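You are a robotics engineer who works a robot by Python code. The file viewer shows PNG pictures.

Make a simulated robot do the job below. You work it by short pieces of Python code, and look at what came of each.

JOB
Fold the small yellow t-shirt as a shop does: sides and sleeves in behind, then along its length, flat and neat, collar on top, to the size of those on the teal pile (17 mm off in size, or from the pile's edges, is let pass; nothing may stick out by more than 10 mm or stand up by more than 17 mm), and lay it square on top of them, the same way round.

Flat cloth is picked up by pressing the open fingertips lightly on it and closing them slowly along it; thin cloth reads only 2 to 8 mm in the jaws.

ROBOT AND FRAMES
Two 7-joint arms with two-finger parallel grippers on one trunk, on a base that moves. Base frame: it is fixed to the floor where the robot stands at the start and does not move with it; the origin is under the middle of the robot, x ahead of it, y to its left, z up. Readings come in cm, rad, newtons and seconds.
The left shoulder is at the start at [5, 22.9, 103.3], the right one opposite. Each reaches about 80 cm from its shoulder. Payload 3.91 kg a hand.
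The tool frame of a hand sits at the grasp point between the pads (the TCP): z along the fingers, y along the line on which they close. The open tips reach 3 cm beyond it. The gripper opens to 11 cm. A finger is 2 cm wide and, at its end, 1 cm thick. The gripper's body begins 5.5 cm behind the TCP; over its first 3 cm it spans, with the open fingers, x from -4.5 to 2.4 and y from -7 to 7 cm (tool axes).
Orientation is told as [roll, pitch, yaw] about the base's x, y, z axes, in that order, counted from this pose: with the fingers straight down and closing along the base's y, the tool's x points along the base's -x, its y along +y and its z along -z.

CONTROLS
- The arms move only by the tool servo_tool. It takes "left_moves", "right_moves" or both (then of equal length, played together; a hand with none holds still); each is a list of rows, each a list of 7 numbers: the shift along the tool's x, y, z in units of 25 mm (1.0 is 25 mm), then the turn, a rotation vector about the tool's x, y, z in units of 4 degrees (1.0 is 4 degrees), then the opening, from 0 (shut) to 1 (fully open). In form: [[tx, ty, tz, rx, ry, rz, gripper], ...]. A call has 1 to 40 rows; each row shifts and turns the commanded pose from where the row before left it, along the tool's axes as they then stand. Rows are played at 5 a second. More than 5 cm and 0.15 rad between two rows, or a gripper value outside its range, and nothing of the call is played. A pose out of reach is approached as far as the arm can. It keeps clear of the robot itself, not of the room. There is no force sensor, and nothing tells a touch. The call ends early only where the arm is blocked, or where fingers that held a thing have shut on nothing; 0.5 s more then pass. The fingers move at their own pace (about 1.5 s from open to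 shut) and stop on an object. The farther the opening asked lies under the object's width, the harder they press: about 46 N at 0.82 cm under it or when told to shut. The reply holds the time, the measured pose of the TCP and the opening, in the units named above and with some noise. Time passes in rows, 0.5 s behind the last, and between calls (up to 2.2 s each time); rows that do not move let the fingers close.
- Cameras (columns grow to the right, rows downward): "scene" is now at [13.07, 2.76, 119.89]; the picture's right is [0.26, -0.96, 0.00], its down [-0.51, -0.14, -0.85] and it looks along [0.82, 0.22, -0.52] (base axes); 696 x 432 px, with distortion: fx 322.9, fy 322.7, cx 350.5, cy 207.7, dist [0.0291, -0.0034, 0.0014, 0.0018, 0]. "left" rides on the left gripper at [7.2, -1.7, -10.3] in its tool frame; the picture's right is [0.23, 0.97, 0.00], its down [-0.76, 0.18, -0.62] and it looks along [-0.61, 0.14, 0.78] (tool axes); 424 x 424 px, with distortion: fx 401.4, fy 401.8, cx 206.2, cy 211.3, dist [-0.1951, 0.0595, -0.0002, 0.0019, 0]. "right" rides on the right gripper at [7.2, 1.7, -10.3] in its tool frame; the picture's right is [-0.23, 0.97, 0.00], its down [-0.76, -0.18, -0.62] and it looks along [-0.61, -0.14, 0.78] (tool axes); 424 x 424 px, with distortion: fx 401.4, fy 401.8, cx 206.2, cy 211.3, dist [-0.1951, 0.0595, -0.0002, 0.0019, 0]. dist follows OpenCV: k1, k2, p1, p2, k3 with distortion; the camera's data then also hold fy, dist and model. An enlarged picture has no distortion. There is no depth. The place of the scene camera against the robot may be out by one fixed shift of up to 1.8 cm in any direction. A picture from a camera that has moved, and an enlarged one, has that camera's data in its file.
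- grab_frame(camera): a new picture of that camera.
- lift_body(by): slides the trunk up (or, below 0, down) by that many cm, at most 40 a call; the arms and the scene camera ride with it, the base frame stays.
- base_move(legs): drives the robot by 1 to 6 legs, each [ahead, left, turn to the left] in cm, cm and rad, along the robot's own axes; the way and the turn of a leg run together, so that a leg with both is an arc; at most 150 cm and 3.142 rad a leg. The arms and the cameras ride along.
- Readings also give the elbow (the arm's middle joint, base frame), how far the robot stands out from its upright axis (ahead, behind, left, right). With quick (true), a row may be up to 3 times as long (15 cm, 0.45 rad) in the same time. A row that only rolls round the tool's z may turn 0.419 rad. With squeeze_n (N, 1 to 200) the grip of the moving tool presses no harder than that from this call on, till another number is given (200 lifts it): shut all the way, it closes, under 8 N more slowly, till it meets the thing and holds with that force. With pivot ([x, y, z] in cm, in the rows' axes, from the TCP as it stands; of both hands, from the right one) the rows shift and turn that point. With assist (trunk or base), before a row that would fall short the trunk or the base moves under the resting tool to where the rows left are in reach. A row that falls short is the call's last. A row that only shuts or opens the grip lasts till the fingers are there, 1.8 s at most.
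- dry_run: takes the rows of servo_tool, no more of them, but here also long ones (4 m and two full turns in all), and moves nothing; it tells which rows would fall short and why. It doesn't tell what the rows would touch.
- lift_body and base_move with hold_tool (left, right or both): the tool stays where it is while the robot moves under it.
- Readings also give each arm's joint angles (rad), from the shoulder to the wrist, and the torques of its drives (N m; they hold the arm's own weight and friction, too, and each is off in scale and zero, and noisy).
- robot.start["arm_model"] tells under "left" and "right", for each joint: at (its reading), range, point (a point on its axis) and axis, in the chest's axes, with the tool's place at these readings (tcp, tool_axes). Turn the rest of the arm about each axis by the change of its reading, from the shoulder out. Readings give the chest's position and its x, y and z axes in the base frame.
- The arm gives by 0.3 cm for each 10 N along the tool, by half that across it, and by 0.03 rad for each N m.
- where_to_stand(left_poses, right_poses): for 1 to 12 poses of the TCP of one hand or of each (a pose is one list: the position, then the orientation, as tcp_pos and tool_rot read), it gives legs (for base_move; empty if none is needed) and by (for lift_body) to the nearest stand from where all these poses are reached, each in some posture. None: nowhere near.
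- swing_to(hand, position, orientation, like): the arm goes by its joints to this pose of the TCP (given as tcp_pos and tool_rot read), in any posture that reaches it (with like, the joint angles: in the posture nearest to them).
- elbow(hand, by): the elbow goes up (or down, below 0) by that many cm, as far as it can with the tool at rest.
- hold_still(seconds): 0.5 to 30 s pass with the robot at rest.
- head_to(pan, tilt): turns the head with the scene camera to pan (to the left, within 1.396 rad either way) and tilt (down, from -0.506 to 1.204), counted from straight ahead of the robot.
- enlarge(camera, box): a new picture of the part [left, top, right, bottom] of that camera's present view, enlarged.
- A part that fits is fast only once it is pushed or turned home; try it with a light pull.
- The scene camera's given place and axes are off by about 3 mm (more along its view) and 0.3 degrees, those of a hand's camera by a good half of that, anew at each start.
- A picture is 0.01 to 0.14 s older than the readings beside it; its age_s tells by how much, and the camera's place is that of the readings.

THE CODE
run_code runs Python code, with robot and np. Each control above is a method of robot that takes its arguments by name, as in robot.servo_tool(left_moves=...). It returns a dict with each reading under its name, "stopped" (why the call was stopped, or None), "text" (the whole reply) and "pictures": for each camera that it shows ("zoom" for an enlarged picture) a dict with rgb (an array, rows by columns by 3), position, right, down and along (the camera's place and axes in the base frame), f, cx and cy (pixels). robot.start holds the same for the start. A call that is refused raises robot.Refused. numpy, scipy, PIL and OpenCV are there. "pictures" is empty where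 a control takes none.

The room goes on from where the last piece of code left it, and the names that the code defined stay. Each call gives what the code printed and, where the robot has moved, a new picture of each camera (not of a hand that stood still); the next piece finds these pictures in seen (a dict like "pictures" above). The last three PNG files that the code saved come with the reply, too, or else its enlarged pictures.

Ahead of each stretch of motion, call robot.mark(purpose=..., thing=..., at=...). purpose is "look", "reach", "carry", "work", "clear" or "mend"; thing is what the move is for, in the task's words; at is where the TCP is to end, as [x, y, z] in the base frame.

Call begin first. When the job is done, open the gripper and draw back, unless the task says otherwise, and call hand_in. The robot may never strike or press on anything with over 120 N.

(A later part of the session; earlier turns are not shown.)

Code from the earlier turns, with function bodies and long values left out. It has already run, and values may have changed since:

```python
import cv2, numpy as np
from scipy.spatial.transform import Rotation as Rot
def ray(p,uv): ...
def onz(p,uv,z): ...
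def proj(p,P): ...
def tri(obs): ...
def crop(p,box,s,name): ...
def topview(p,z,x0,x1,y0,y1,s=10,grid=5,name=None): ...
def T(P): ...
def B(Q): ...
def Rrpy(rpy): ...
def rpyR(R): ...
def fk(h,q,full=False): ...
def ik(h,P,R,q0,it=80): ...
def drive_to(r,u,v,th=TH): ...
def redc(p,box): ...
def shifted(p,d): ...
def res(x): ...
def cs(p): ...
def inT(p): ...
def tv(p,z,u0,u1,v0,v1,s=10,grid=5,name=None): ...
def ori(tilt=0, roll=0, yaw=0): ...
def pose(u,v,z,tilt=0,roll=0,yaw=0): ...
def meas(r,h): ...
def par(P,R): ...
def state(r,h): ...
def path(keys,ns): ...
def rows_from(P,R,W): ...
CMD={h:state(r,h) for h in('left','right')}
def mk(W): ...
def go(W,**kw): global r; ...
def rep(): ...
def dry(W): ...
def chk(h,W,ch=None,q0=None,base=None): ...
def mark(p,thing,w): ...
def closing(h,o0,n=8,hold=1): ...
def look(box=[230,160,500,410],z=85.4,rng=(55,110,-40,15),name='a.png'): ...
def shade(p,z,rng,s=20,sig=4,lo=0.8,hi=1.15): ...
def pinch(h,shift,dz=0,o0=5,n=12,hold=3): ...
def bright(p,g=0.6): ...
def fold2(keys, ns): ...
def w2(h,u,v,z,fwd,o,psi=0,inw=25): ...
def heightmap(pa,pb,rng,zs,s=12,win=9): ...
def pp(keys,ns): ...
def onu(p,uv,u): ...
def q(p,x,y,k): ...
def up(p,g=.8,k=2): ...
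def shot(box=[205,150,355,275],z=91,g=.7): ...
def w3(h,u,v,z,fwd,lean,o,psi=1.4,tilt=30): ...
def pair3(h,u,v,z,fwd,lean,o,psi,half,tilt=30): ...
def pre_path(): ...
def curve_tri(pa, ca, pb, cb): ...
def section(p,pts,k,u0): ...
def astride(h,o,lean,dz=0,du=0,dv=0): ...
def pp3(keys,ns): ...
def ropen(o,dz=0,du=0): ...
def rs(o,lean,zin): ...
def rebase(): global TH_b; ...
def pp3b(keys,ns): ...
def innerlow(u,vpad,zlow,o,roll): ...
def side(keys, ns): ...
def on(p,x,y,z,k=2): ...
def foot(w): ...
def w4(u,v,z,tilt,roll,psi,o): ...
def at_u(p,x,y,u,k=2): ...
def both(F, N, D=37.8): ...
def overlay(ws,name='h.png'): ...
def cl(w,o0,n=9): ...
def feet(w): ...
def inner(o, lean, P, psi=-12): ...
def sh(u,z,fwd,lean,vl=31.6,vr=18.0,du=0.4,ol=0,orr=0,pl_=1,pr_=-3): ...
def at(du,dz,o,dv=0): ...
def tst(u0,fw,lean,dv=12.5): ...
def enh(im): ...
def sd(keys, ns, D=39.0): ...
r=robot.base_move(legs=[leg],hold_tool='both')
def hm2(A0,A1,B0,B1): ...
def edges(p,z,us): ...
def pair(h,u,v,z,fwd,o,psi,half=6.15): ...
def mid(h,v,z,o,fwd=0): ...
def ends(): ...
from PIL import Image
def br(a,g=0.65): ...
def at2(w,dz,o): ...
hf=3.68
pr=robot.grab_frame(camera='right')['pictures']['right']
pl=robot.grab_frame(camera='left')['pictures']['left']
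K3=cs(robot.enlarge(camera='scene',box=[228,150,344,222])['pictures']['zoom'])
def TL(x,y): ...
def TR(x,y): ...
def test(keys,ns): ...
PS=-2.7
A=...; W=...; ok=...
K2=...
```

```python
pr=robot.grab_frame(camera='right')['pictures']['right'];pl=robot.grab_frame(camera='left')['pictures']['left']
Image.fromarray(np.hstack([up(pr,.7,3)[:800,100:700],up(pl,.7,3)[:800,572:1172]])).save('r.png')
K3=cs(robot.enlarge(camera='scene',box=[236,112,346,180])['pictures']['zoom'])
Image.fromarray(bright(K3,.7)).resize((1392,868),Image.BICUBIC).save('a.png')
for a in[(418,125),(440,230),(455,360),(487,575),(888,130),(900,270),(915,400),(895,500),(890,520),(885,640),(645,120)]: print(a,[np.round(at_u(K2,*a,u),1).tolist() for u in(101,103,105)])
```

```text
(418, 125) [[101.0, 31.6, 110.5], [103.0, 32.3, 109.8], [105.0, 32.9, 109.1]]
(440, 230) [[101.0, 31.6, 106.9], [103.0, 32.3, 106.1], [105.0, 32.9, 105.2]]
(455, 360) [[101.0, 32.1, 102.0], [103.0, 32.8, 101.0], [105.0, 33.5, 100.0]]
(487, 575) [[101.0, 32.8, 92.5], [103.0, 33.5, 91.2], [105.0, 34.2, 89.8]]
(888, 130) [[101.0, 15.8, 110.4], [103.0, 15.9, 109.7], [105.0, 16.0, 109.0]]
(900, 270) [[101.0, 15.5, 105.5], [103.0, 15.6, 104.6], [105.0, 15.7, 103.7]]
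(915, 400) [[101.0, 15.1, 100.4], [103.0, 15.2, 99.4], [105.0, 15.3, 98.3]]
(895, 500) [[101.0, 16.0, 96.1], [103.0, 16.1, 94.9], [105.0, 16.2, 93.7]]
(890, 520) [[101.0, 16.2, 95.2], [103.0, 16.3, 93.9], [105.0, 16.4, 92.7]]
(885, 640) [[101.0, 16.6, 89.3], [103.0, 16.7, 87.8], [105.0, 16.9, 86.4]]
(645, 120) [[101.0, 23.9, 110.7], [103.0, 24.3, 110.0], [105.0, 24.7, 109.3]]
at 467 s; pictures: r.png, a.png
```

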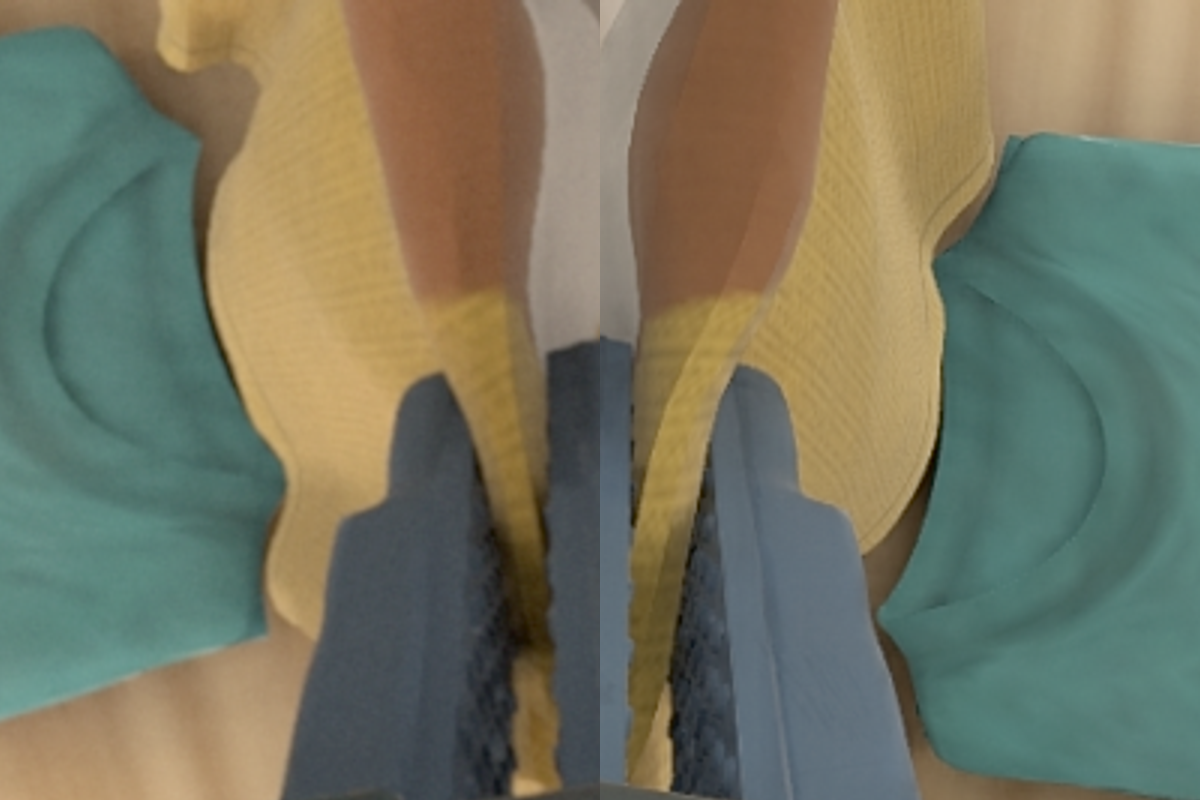

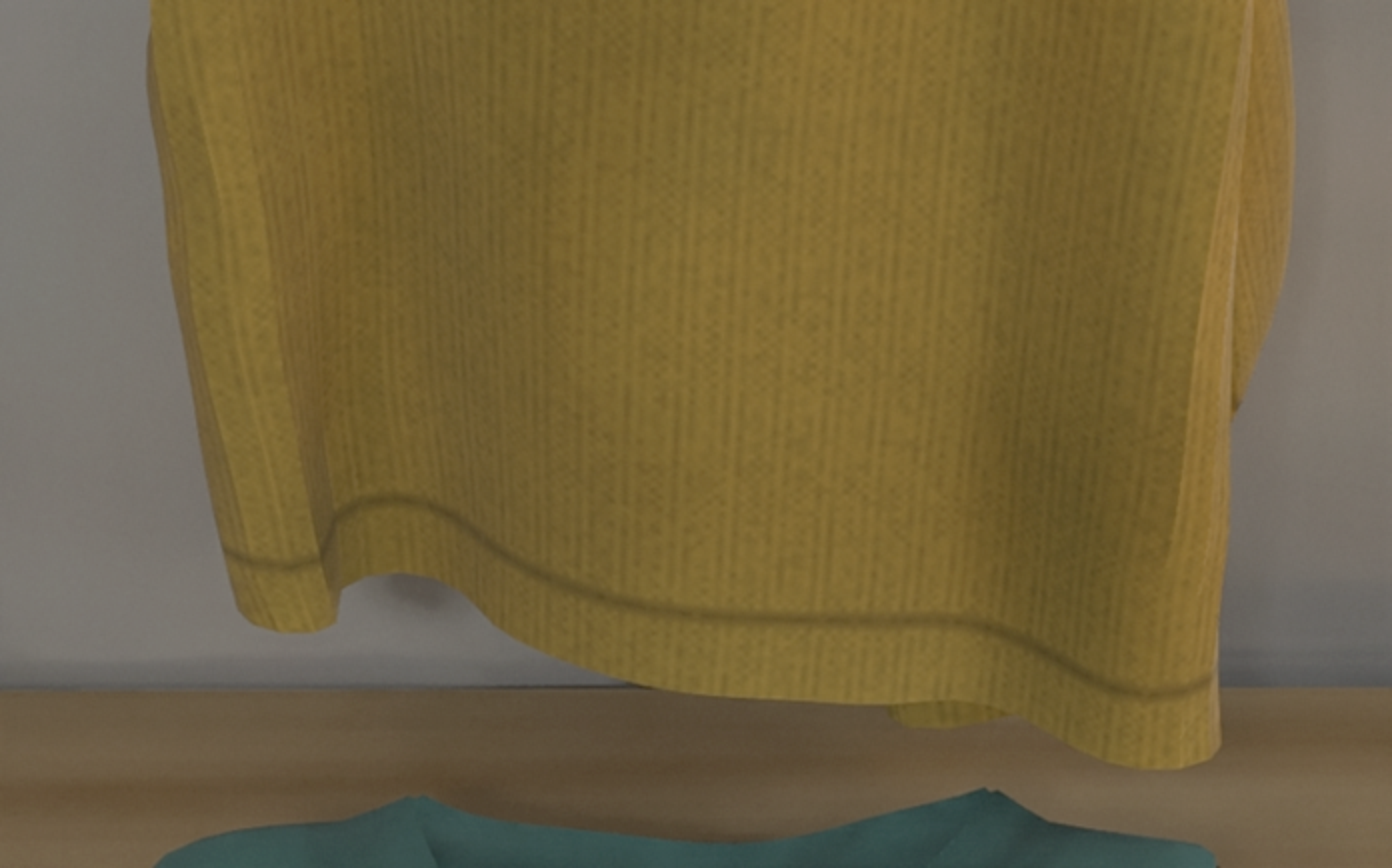

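```python
ok=False
for d in (0,2,4):
    kD=[[103.7,23.85,107.8,27+d,0,PS,hf],[103.9,23.9,105.2,25+d,0,PS,hf],[100.3,23.7,104,28+d,0,PS,hf],[96.3,23.75,101.2,36,0,PS,hf],[92,24.0,97.4,45,0,PS,hf],[87.7,24.25,93.7,53,0,PS,hf],[84.8,24.4,91.7,57,0,PS,hf],[83.0,24.5,90.9,58,0,PS,hf]]
    A,W=pp(kD,[2,3,3,3,3,3,3,3]);t=robot.dry_run(**mk(W))['text'];print(d,t[:200])
    if 'every row' in t: ok=True;break
for h in W: print(h,feet(W[h][-1]).min(0))
if ok:
    mark('carry','yellow t-shirt: onto the teal pile',W['left'][-1])
    go(W);PC=A[-1]
    Z=shot([205,150,355,275],91)
```

```text
0 right hand would fall short: row 2, 4, 19, 20, 21, 22 (row 2: the arm is stretched; short by 0.8 cm and 0.017 rad; another posture of the arm reaches the last pose; with assist the robot looks for a p
2 right hand would fall short: row 19, 20, 22 (row 19: joint 5 at its end (1 is at the shoulder); short by 1.4 cm and 0.035 rad; another posture of the arm reaches the last pose; with assist the robot l
4 right hand would fall short: row 19, 20, 21, 22 (row 19: joint 5 at its end (1 is at the shoulder); short by 1.4 cm and 0.035 rad; another posture of the arm reaches the last pose; with assist the rob
left [82.18 27.31 89.79]
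right [81.91 19.91 89.79]
at 467 s; pictures: scene
```

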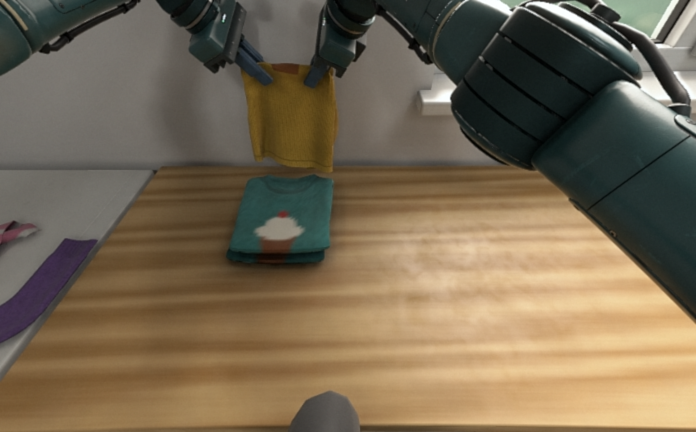

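```python
ok=False
for fe in (54,52,50,48):
    d=2
    kD=[[103.7,23.85,107.8,27+d,0,PS,hf],[103.9,23.9,105.2,25+d,0,PS,hf],[100.3,23.7,104,28+d,0,PS,hf],[96.3,23.75,101.2,36,0,PS,hf],[92,24.0,97.4,fe-9,0,PS,hf],[87.7,24.25,93.7,fe-4,0,PS,hf],[84.8,24.4,91.7,fe-1,0,PS,hf],[83.0,24.5,90.9,fe,0,PS,hf]]
    A,W=pp(kD,[2,3,3,3,3,3,3,3]);t=robot.dry_run(**mk(W))['text'];print(fe,t[:120])
    if 'every row' in t: ok=True;break
if ok:
    mark('carry','yellow t-shirt: onto the teal pile',W['left'][-1])
    go(W);PC=A[-1]
    Z=shot([205,150,355,275],91)
```

```text
54 right hand would fall short: row 20, 22 (row 20: joint 5 at its end (1 is at the shoulder); short by 0.7 cm and 0.017 ra
52 right hand would fall short: row 21, 22 (row 21: joint 5 at its end (1 is at the shoulder); short by 0.5 cm and 0.0 rad;
50 every row is in reach
t 473.9 stopped None
left [ 83.15  28.18  90.86  39.6  -43.46  56.72   0.71] dev [-0.03  0.   -0.04 -0.13  0.17  0.12] tq [10.47  1.86  5.01  1.93 -0.14 -0.46 -0.03]
right [ 82.64  20.82  90.9   43.45  40.34 -61.9    0.68] dev [-0.19 -0.   -0.    0.12  0.27  0.07] tq [14.41 -0.29  5.71  1.23 -0.8   0.05  0.07]
at 474 s; pictures: scene, right, left, b.png, a.png
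```

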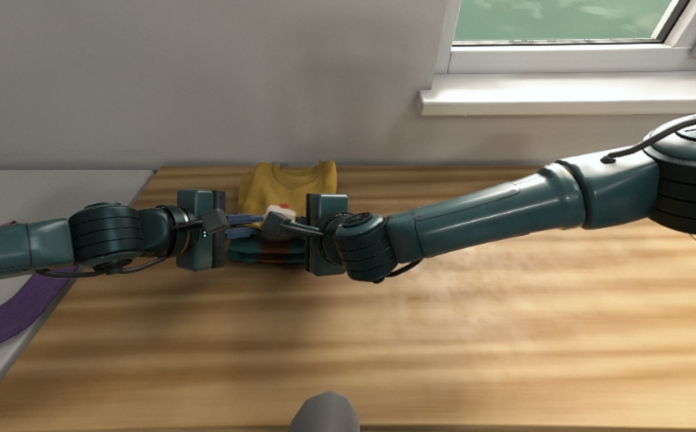

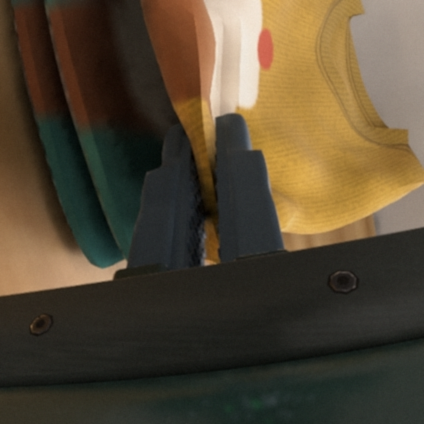

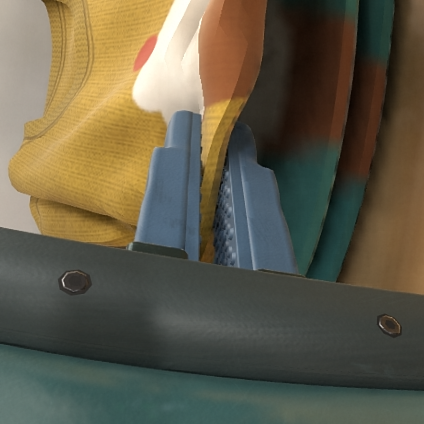

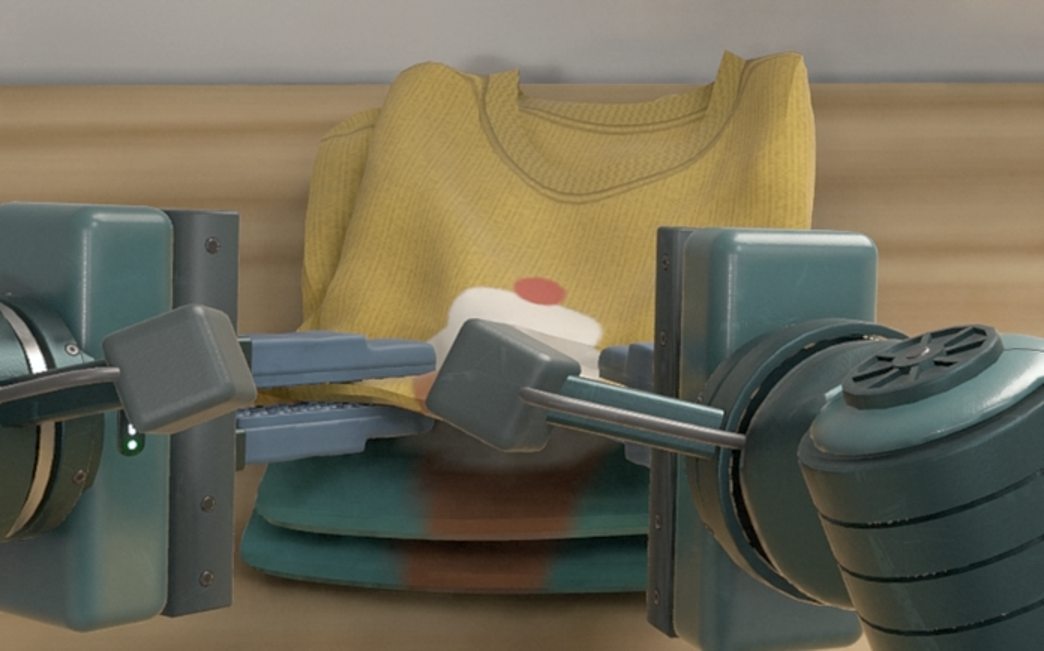

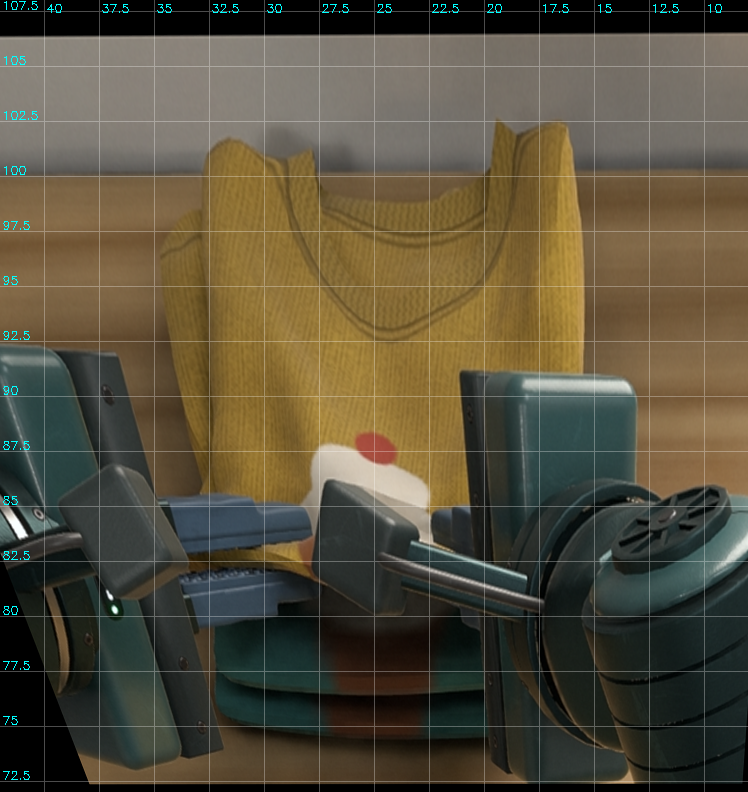

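```python
ok=False
for f2 in (48,45):
    kR=[[83.0,24.5,91.1,50,1.6,PS,hf],[82.9,24.5,91.25,50,2.4,PS,hf],[80.9,24.55,91.9,f2+1,2.6,PS,hf+0.8],[78.6,24.6,92.9,f2-2,2.6,PS,hf+2.0],[77.3,24.7,96,40,2.6,-2,hf+4.8],[78,24.9,100.5,32,3,0,13]]
    A,W=pp(kR,[1,2,3,3,3,3]);t=robot.dry_run(**mk(W))['text'];print(f2,t[:160])
    if 'every row' in t: ok=True;break
print([np.round(feet(w).min(0)[[0,2]],1).tolist() for w in W['right']])
if ok:
    mark('clear','yellow t-shirt',W['left'][-1])
    go(W);PC=A[-1]
    Z=shot([205,150,355,275],91)
```

```text
48 every row is in reach
[[81.3, 89.4], [81.1, 89.3], [81.0, 89.2], [80.5, 89.4], [79.7, 89.6], [78.8, 89.8], [78.0, 90.1], [77.2, 90.4], [76.4, 90.9], [75.8, 91.7], [75.2, 92.8], [75.0, 94.1], [75.1, 95.9], [75.4, 97.8], [75.6, 98.8]]
t 478.0 stopped None
left [ 77.94  37.94 100.53  27.2  -34.5   72.59   2.99] dev [-0.06  0.04  0.03 -0.12 -0.25 -0.06] tq [ 7.24 -2.    5.03  0.13  0.08 -0.64  0.09]
right [ 77.79  11.87 100.53  27.57  34.52 -72.71   3.06] dev [-0.21 -0.03  0.03  0.25  0.27 -0.06] tq [12.17 -1.55  5.76 -1.04 -0.39 -0.34  0.07]
at 478 s; pictures: scene, right, left, b.png, a.png
```

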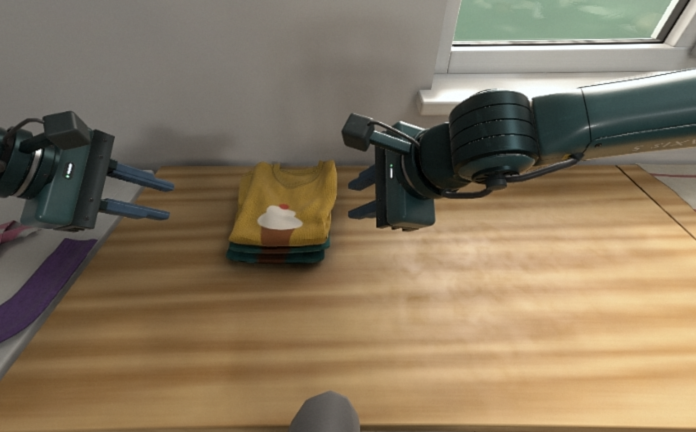

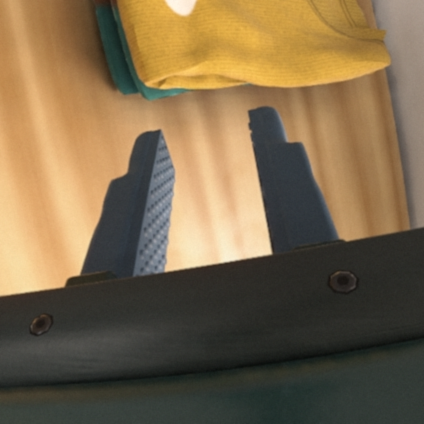

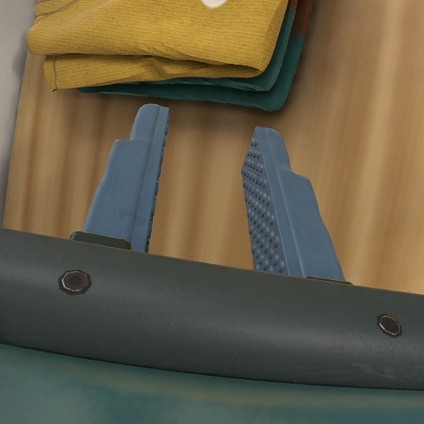

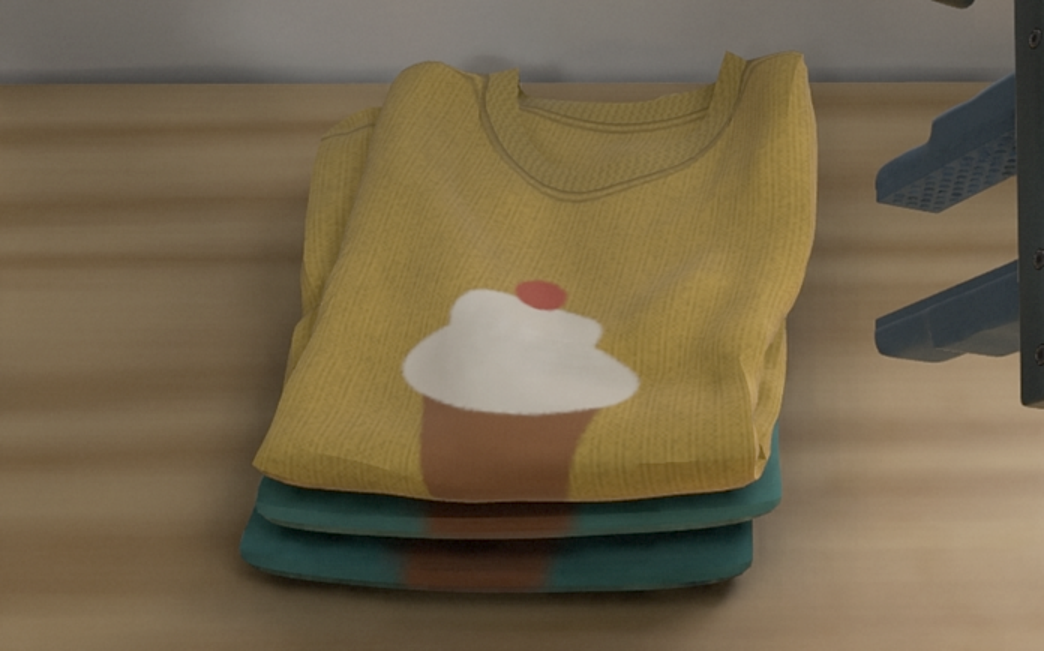

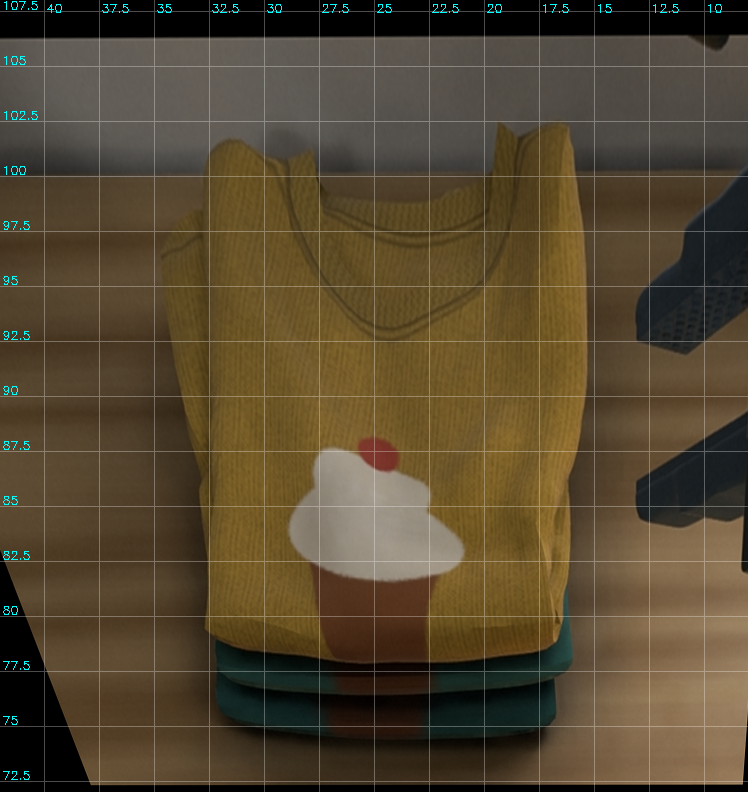

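```python
zl=robot.enlarge(camera='left',box=[20,0,170,150])['pictures']['zoom']
zl2=robot.enlarge(camera='left',box=[160,0,310,150])['pictures']['zoom']
zr=robot.enlarge(camera='right',box=[90,0,240,150])['pictures']['zoom']
zr2=robot.enlarge(camera='right',box=[240,0,400,160])['pictures']['zoom']
Image.fromarray(np.hstack([up(zl,.7,2),up(zl2,.7,2)])).save('l.png')
Image.fromarray(np.hstack([up(zr,.9,2),up(zr2,.9,2)])).save('r.png')
S1=cs(robot.enlarge(camera='scene',box=[195,152,375,264])['pictures']['zoom'])
Image.fromarray(bright(S1,.6)).resize((1392,868),Image.BICUBIC).save('a.png')
```

```text
at 478 s; pictures: l.png, r.png, a.png
```

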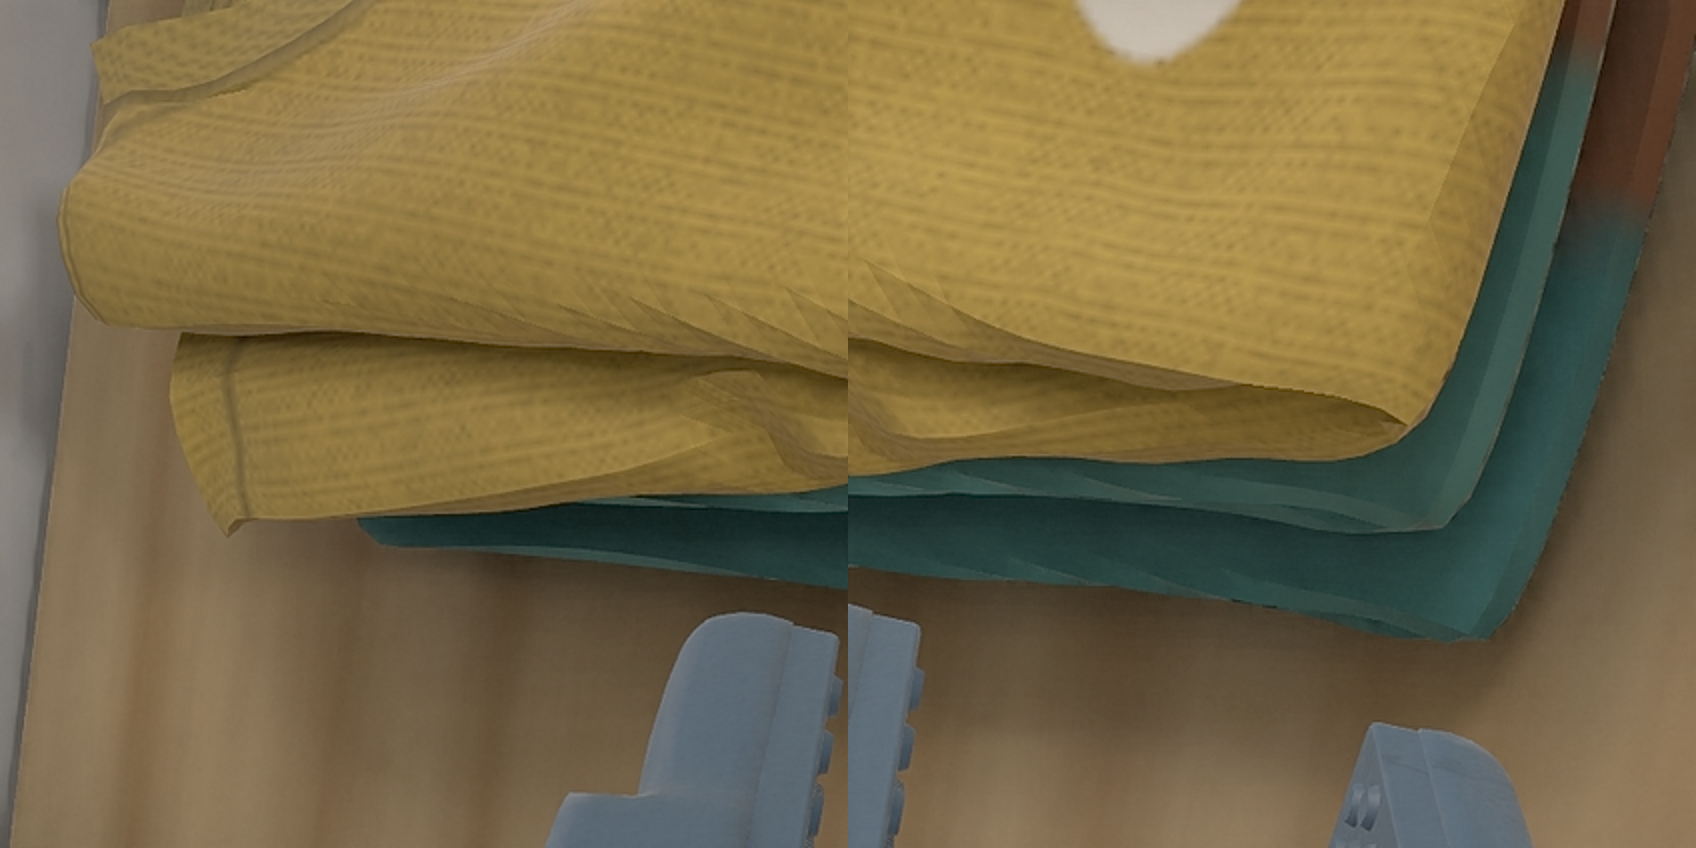

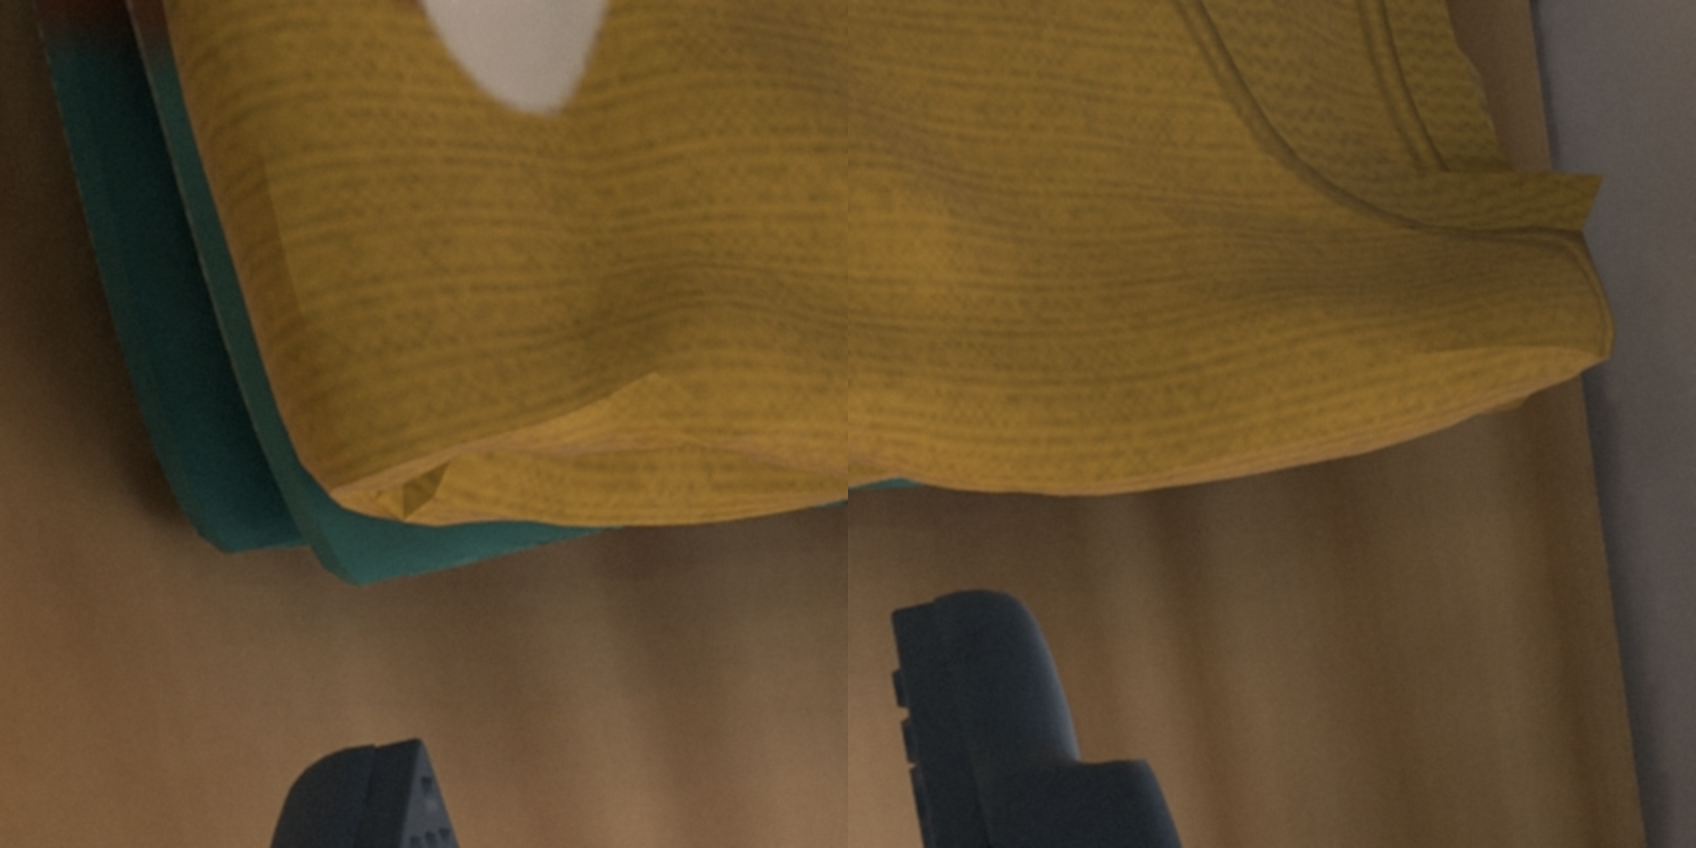

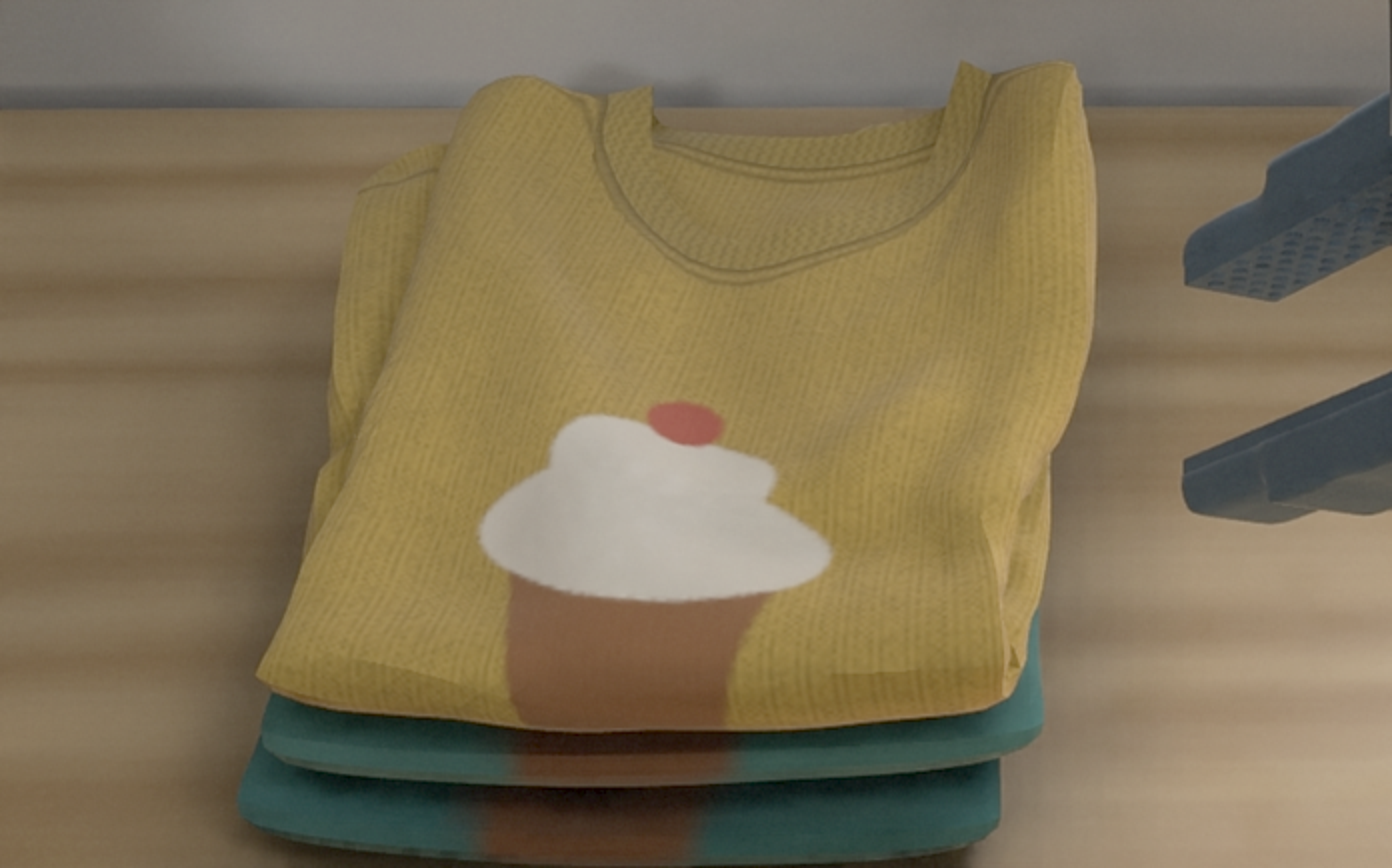

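```python
def Q(p,x,y): return q(p,x,y,2)
F=[('L collar tip',[Q(S1,653,85),Q(zl,93,42)]),('L collar seam',[Q(S1,608,95),Q(zl,103,103)]),('L shoulder top',[Q(S1,520,76),Q(zl,62,200)]),('hem L corner',[Q(S1,357,195),Q(zl,243,520)]),('hem L inner',[Q(S1,440,170),Q(zl,225,365)]),('near L corner',[Q(S1,257,678),Q(zl2,1408-848,424)]),('cream L',[Q(S1,479,535),Q(zl2,1145-848,63)]),
('R collar tip',[Q(S1,962,61),Q(zr2,1601-848,177)]),('R collar seam',[Q(S1,992,74),Q(zr2,1583-848,231)]),('R shoulder',[Q(S1,1074,66),Q(zr2,1608-848,340)]),('R kink',[Q(S1,981,514),Q(zr,655,373)]),('near R corner',[Q(S1,1006,697),Q(zr,331,492)]),('cream R',[Q(S1,832,553),Q(zr,535,113)]),('pile R corner',[Q(S1,1043,728),Q(zr,357,583)])]
for n,obs in F:
    X,e=tri(obs);print(n,np.round(T(X),1),np.round(e,1))
def hmap(pa,pb,rng,zs=np.arange(88.8,94.2,.1),thr=.3,s=14,win=7):
    Hm,cf=heightmap(pa,pb,rng,zs,s,win)
    np.set_printoptions(linewidth=220,precision=1,suppress=True)
    print('v    ',np.arange(rng[3]-.5,rng[2],-1))
    for i in range(s//2,Hm.shape[0],int(1.5*s)): print('%5.1f'%(rng[1]-i/s),np.where(cf>thr,Hm,0)[i,s//2::s])
    np.set_printoptions(precision=2)
    return Hm,cf
_=hmap(S1,zl,(86,102,26,36));_=hmap(S1,zl2,(78,88,26,36));_=hmap(S1,zr2,(86,102,14,24));_=hmap(S1,zr,(78,88,14,24))
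```

```text
L collar tip [102.   28.   90.5] [1.  1.9]
L collar seam [101.2  29.   90.8] [1.6 3.1]
L shoulder top [100.2  31.   92.1] [1.4 2.8]
hem L corner [97.5 35.2 90.1] [2.3 4.1]
hem L inner [97.8 32.9 90.7] [1.5 2.8]
near L corner [79.7 32.7 90.8] [4.4 7.8]
cream L [83.8 28.8 91. ] [4.  7.6]
R collar tip [100.6  19.1  92.1] [1.8 3.6]
R collar seam [99.9 18.2 92.2] [1.7 3.4]
R shoulder [97.  15.9 94.5] [0.1 0.4]
R kink [83.2 17.5 92. ] [1.9 4. ]
near R corner [79.6 16.9 90.1] [0.2 0.7]
cream R [82.8 20.8 91.2] [2.1 4.5]
pile R corner [80.3 16.1 88.2] [1. 2.]
v     [35.5 34.5 33.5 32.5 31.5 30.5 29.5 28.5 27.5 26.5]
101.5 [90. 90.  0.  0.  0.  0.  0.  0.  0.  0.]
100.0 [ 0.   0.   0.  91.3 91.   0.   0.  91.  91.2  0. ]
 98.5 [ 0.   0.   0.  91.3  0.   0.  91.  91.   0.   0. ]
 97.0 [ 0.   0.   0.  91.4  0.   0.   0.  92.7  0.   0. ]
 95.5 [ 0.   0.   0.  91.5  0.   0.   0.  92.6  0.   0. ]
 94.0 [90.3 90.3 91.2 91.3 91.4  0.   0.   0.   0.   0. ]
 92.5 [90.2 90.2  0.  91.3  0.   0.  89.7  0.   0.   0. ]
 91.0 [90.2 90.2 90.7 91.3 91.2  0.   0.   0.   0.   0. ]
 89.5 [ 0.  89.9 93.5 91.3 91.1  0.   0.   0.   0.   0. ]
 88.0 [ 0.   0.  93.2 91.4 91.4  0.   0.   0.   0.   0. ]
 86.5 [ 0.   0.   0.  92.8  0.   0.   0.   0.   0.   0. ]
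v     [35.5 34.5 33.5 32.5 31.5 30.5 29.5 28.5 27.5 26.5]
 87.5 [0. 0. 0. 0. 0. 0. 0. 0. 0. 0.]
 86.0 [ 0.  89.4 89.4  0.   0.   0.   0.   0.   0.   0. ]
 84.5 [ 0.  89.2 89.2  0.   0.   0.  91.2 91.2  0.   0. ]
 83.0 [ 0.  89.2 89.2 91.4 91.4  0.  91.4 91.4  0.   0. ]
 81.5 [ 0.  89.3 89.3 91.3 91.4 89.6  0.  90.8 90.8  0. ]
 80.0 [ 0.   0.   0.  91.3 89.1 89.2 89.2 89.2 90.5 90.5]
 78.5 [ 0.   0.   0.   0.   0.  90.8 90.7 90.6  0.   0. ]
v     [23.5 22.5 21.5 20.5 19.5 18.5 17.5 16.5 15.5 14.5]
101.5 [ 0.   0.   0.  91.  90.9 90.5  0.   0.   0.   0. ]
100.0 [ 0.   0.  88.8  0.  88.8 91.  91.1 92.   0.   0. ]
 98.5 [ 0.   0.   0.   0.  89.3 89.6 91.3 92.3 92.2 91.4]
 97.0 [ 0.   0.   0.   0.   0.   0.  90.2 92.3 91.9 91.8]
 95.5 [ 0.   0.   0.  91.9  0.  90.4 92.  90.1 90.5 90.6]
 94.0 [ 0.   0.   0.  90.1  0.   0.  91.7 89.8 90.1 90.2]
 92.5 [ 0.   0.   0.  90.   0.   0.  91.3 91.4 90.1 90.1]
 91.0 [ 0.   0.   0.  90.2 90.2 90.3 90.8 88.8 88.8 90.1]
 89.5 [ 0.   0.   0.   0.  91.6 90.1 89.9 89.5 89.5 90. ]
 88.0 [ 0.   0.   0.   0.   0.  92.  92.1  0.   0.   0. ]
 86.5 [ 0.   0.   0.   0.   0.  92.1 92.   0.   0.   0. ]
v     [23.5 22.5 21.5 20.5 19.5 18.5 17.5 16.5 15.5 14.5]
 87.5 [0. 0. 0. 0. 0. 0. 0. 0. 0. 0.]
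 86.0 [ 0.  0.  0.  0.  0.  0.  0. 89. 89.  0.]
 84.5 [ 0.   0.   0.  90.8 90.6  0.   0.  88.8 88.8  0. ]
 83.0 [ 0.   0.   0.  90.9  0.  91.4 91.3  0.   0.  90.3]
 81.5 [88.8 88.8  0.  91.6 91.7 90.8 91.   0.   0.  91.3]
 80.0 [ 0.   0.   0.  89.9 89.9 90.  90.1 90.1  0.  91.4]
 78.5 [ 0.   0.  90.5 89.9 92.5 90.  90.1  0.  91.8 92.3]
at 478 s; pictures: none, as the robot has not moved
```

```python
def w5(u,v,z,tilt,lean,o,psi=0):
    M=Rot.from_euler('z',psi,degrees=True)*Rot.from_euler('y',-tilt,degrees=True)*Rot.from_euler('x',-lean,degrees=True)
    e=M.as_euler('zyx',degrees=True)
    return np.array([u,v,z,-e[1],e[2],e[0],o])
G5=w5(100.3,30.6,90.85,25,35,3.6)
print(G5,CMD['left']);print(np.round(feet(G5),1))
AP=w5(99.4,33.4,94.6,25,35,3.6)
a=path([CMD['left'],(CMD['left']+AP)/2+[0,1,2,0,0,0,0],AP],[6,6])
full=np.vstack([a,path([AP,G5,w5(99.4,33.2,91.6,25,45,0),w5(98.5,36,94,25,45,3)],[3,3,3])])
print(robot.dry_run(**mk({'left':full}))['text'])
```

```text
[100.3   30.6   90.85  20.25 -37.69 -14.97   3.6 ] [ 78.    37.9  100.5   27.32 -34.25  72.65   3.  ]
[[100.8  29.1  92.2]
 [ 99.   29.1  91.4]
 [ 98.7  28.3  91.9]
 [100.5  28.3  92.7]
 [101.6  32.1  90.3]
 [ 99.8  32.1  89.5]
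 [100.1  32.9  89. ]
 [101.9  32.9  89.8]]
left hand would fall short: row 11, 12, 13, 14, 15, 16, 17, 18, 19, 20, 21 (row 11: joint 7 at its end (1 is at the shoulder); short by 0.7 cm and 0.035 rad; another posture of the arm reaches the last pose; with assist the robot looks for a place from which the rows are in reach)
at 478 s; pictures: scene
```

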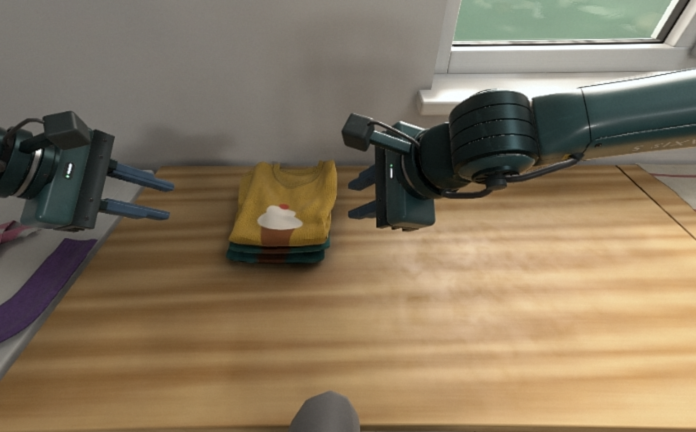

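```python
print([ (np.round(j['range'],2).tolist()) for j in robot.start['arm_model']['left']['joints']] if 'joints' in robot.start['arm_model']['left'] else robot.start['arm_model']['left'])
print(r['left_joint angles'])
def w5(u,v,z,tilt,lean,o,psi=0,flip=0):
    M=Rot.from_euler('z',psi,degrees=True)*Rot.from_euler('y',-tilt,degrees=True)*Rot.from_euler('x',-lean,degrees=True)
    e=M.as_euler('zyx',degrees=True)
    return np.array([u,v,z,-e[1],e[2],e[0]+180*flip,o])
for tilt,lean,psi,fl in [(25,35,0,1),(25,25,0,0),(25,15,0,0),(30,25,0,0),(35,30,0,0),(25,30,15,0),(30,25,0,1),(35,35,0,1)]:
    G=w5(100.3,30.6,90.85,tilt,lean,3.6,psi,fl);AP=w5(99.4,33.4,94.6,tilt,lean,3.6,psi,fl)
    a=path([CMD['left'],(CMD['left']+AP)/2+[0,1,2,0,0,0,0],AP],[7,7])
    full=np.vstack([a,path([AP,G,w5(99.4,33.2,91.6,tilt,lean+5,0,psi,fl),w5(98.5,36,94,tilt,lean+5,3,psi,fl)],[3,3,3])])
    print(tilt,lean,psi,fl,robot.dry_run(**mk({'left':full}))['text'][:170])
```

```text
{'at': [2.51991, 0.74037, -1.80746, 1.94883, -0.7751, 1.71461, -1.94883], 'range': [[-1.15192, 2.96706], [-0.40143, 2.56563], [-2.56563, 2.56563], [0.03491, 2.51327], [-2.86234, 2.86234], [-2.00713, 2.00713], [-3.00197, 3.00197]], 'point': [[5.0, 16.46, 0.0], [5.0, 22.9, 0.0], [9.0, 29.17, 5.58], [19.47, 42.38, 19.4], [24.28, 34.31, 22.22], [31.89, 15.62, 25.22], [31.89, 15.59, 19.72]], 'axis': [[0.0, -1.0, 0.0], [-0.8129, 0.0, 0.5823], [-0.4299, -0.6745, -0.6001], [0.6982, 0.1731, -0.6947], [-0.3734, 0.9159, -0.1471], [0.9262, 0.377, -0.0034], [0.0017, 0.0048, 1.0]], 'slides': [False, False, False, False, False, False, False], 'tcp': [31.86, 15.53, 6.22], 'tool_axes': [[-1.0, -0.0085, 0.0018], [-0.0085, 1.0, -0.0048], [-0.0017, -0.0048, -1.0]]}
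[1.709, 1.421, -1.733, 2.098, -1.421, 0.801, -1.105]
25 35 0 1 every row is in reach
25 25 0 0 left hand would fall short: row 19, 20 (row 19: joint 7 at its end (1 is at the shoulder); short by 0.4 cm and 0.017 rad; another posture of the arm reaches the last pose
25 15 0 0 every row is in reach
30 25 0 0 left hand would fall short: row 20 (row 20: joint 7 at its end (1 is at the shoulder); short by 0.9 cm and 0.017 rad; another posture of the arm reaches the last pose; wi
35 30 0 0 left hand would fall short: row 18, 19, 20, 21, 22, 23 (row 18: joint 7 at its end (1 is at the shoulder); short by 0.4 cm and 0.035 rad; another posture of the arm reach
25 30 15 0 every row is in reach
30 25 0 1 every row is in reach
35 35 0 1 every row is in reach
at 478 s; pictures: scene
```

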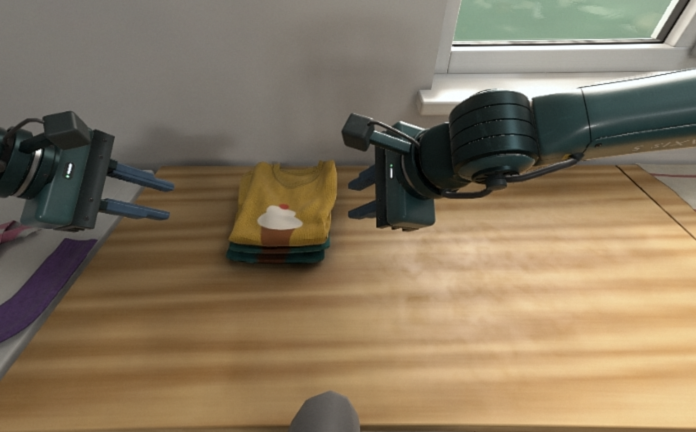

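```python
AP=w5(99.4,33.6,94.8,25,35,3.6,0,1)
m=(CMD['left']+AP)/2+[0,0,1,0,0,0,0]
a=path([CMD['left'],m,AP],[7,7])
t=robot.dry_run(**mk({'left':a}))['text'];print(t)
if 'every row' in t:
    mark('mend','yellow t-shirt: square the top half by its left shoulder',AP)
    go({'left':a})
    pl=robot.grab_frame(camera='left')['pictures']['left']
    Image.fromarray(up(pl,.7,3)).save('l.png')
```

```text
every row is in reach
Traceback (most recent call last):
  File "code192", line 7, in <module>
    go({'left':a})
    ~~^^^^^^^^^^^^
  File "code16", line 30, in go
    r=robot.servo_tool(**mk(W),**kw)
Refused: row 5 steps farther than a row can; nothing moved
at 478 s; pictures: scene
```

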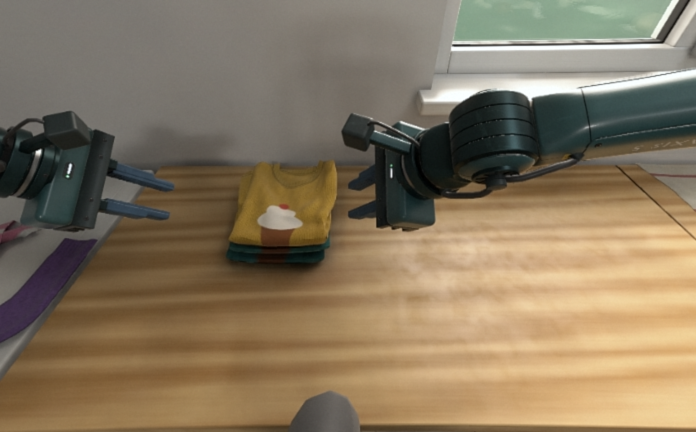

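```python
a=path([CMD['left'],m,AP],[9,9])
mark('mend','yellow t-shirt: square the top half by its left shoulder',AP)
go({'left':a})
pl=robot.grab_frame(camera='left')['pictures']['left']
Image.fromarray(up(pl,.7,3)).save('l.png')
```

```text
t 482.1 stopped None
left [ 99.37  33.7   94.78  20.06 -37.52 165.09   3.6 ] dev [-0.03  0.1  -0.02 -0.19  0.17  0.07] tq [15.87 -0.46  4.62 -1.14  0.49 -0.23 -0.05]
right [ 77.79  11.89 100.51  27.57  34.52 -72.71   3.06] dev [-0.21 -0.01  0.01  0.25  0.27 -0.06] tq [12.33 -0.87  5.76 -0.77 -0.4  -0.41  0.05]
at 482 s; pictures: scene, left, l.png
```

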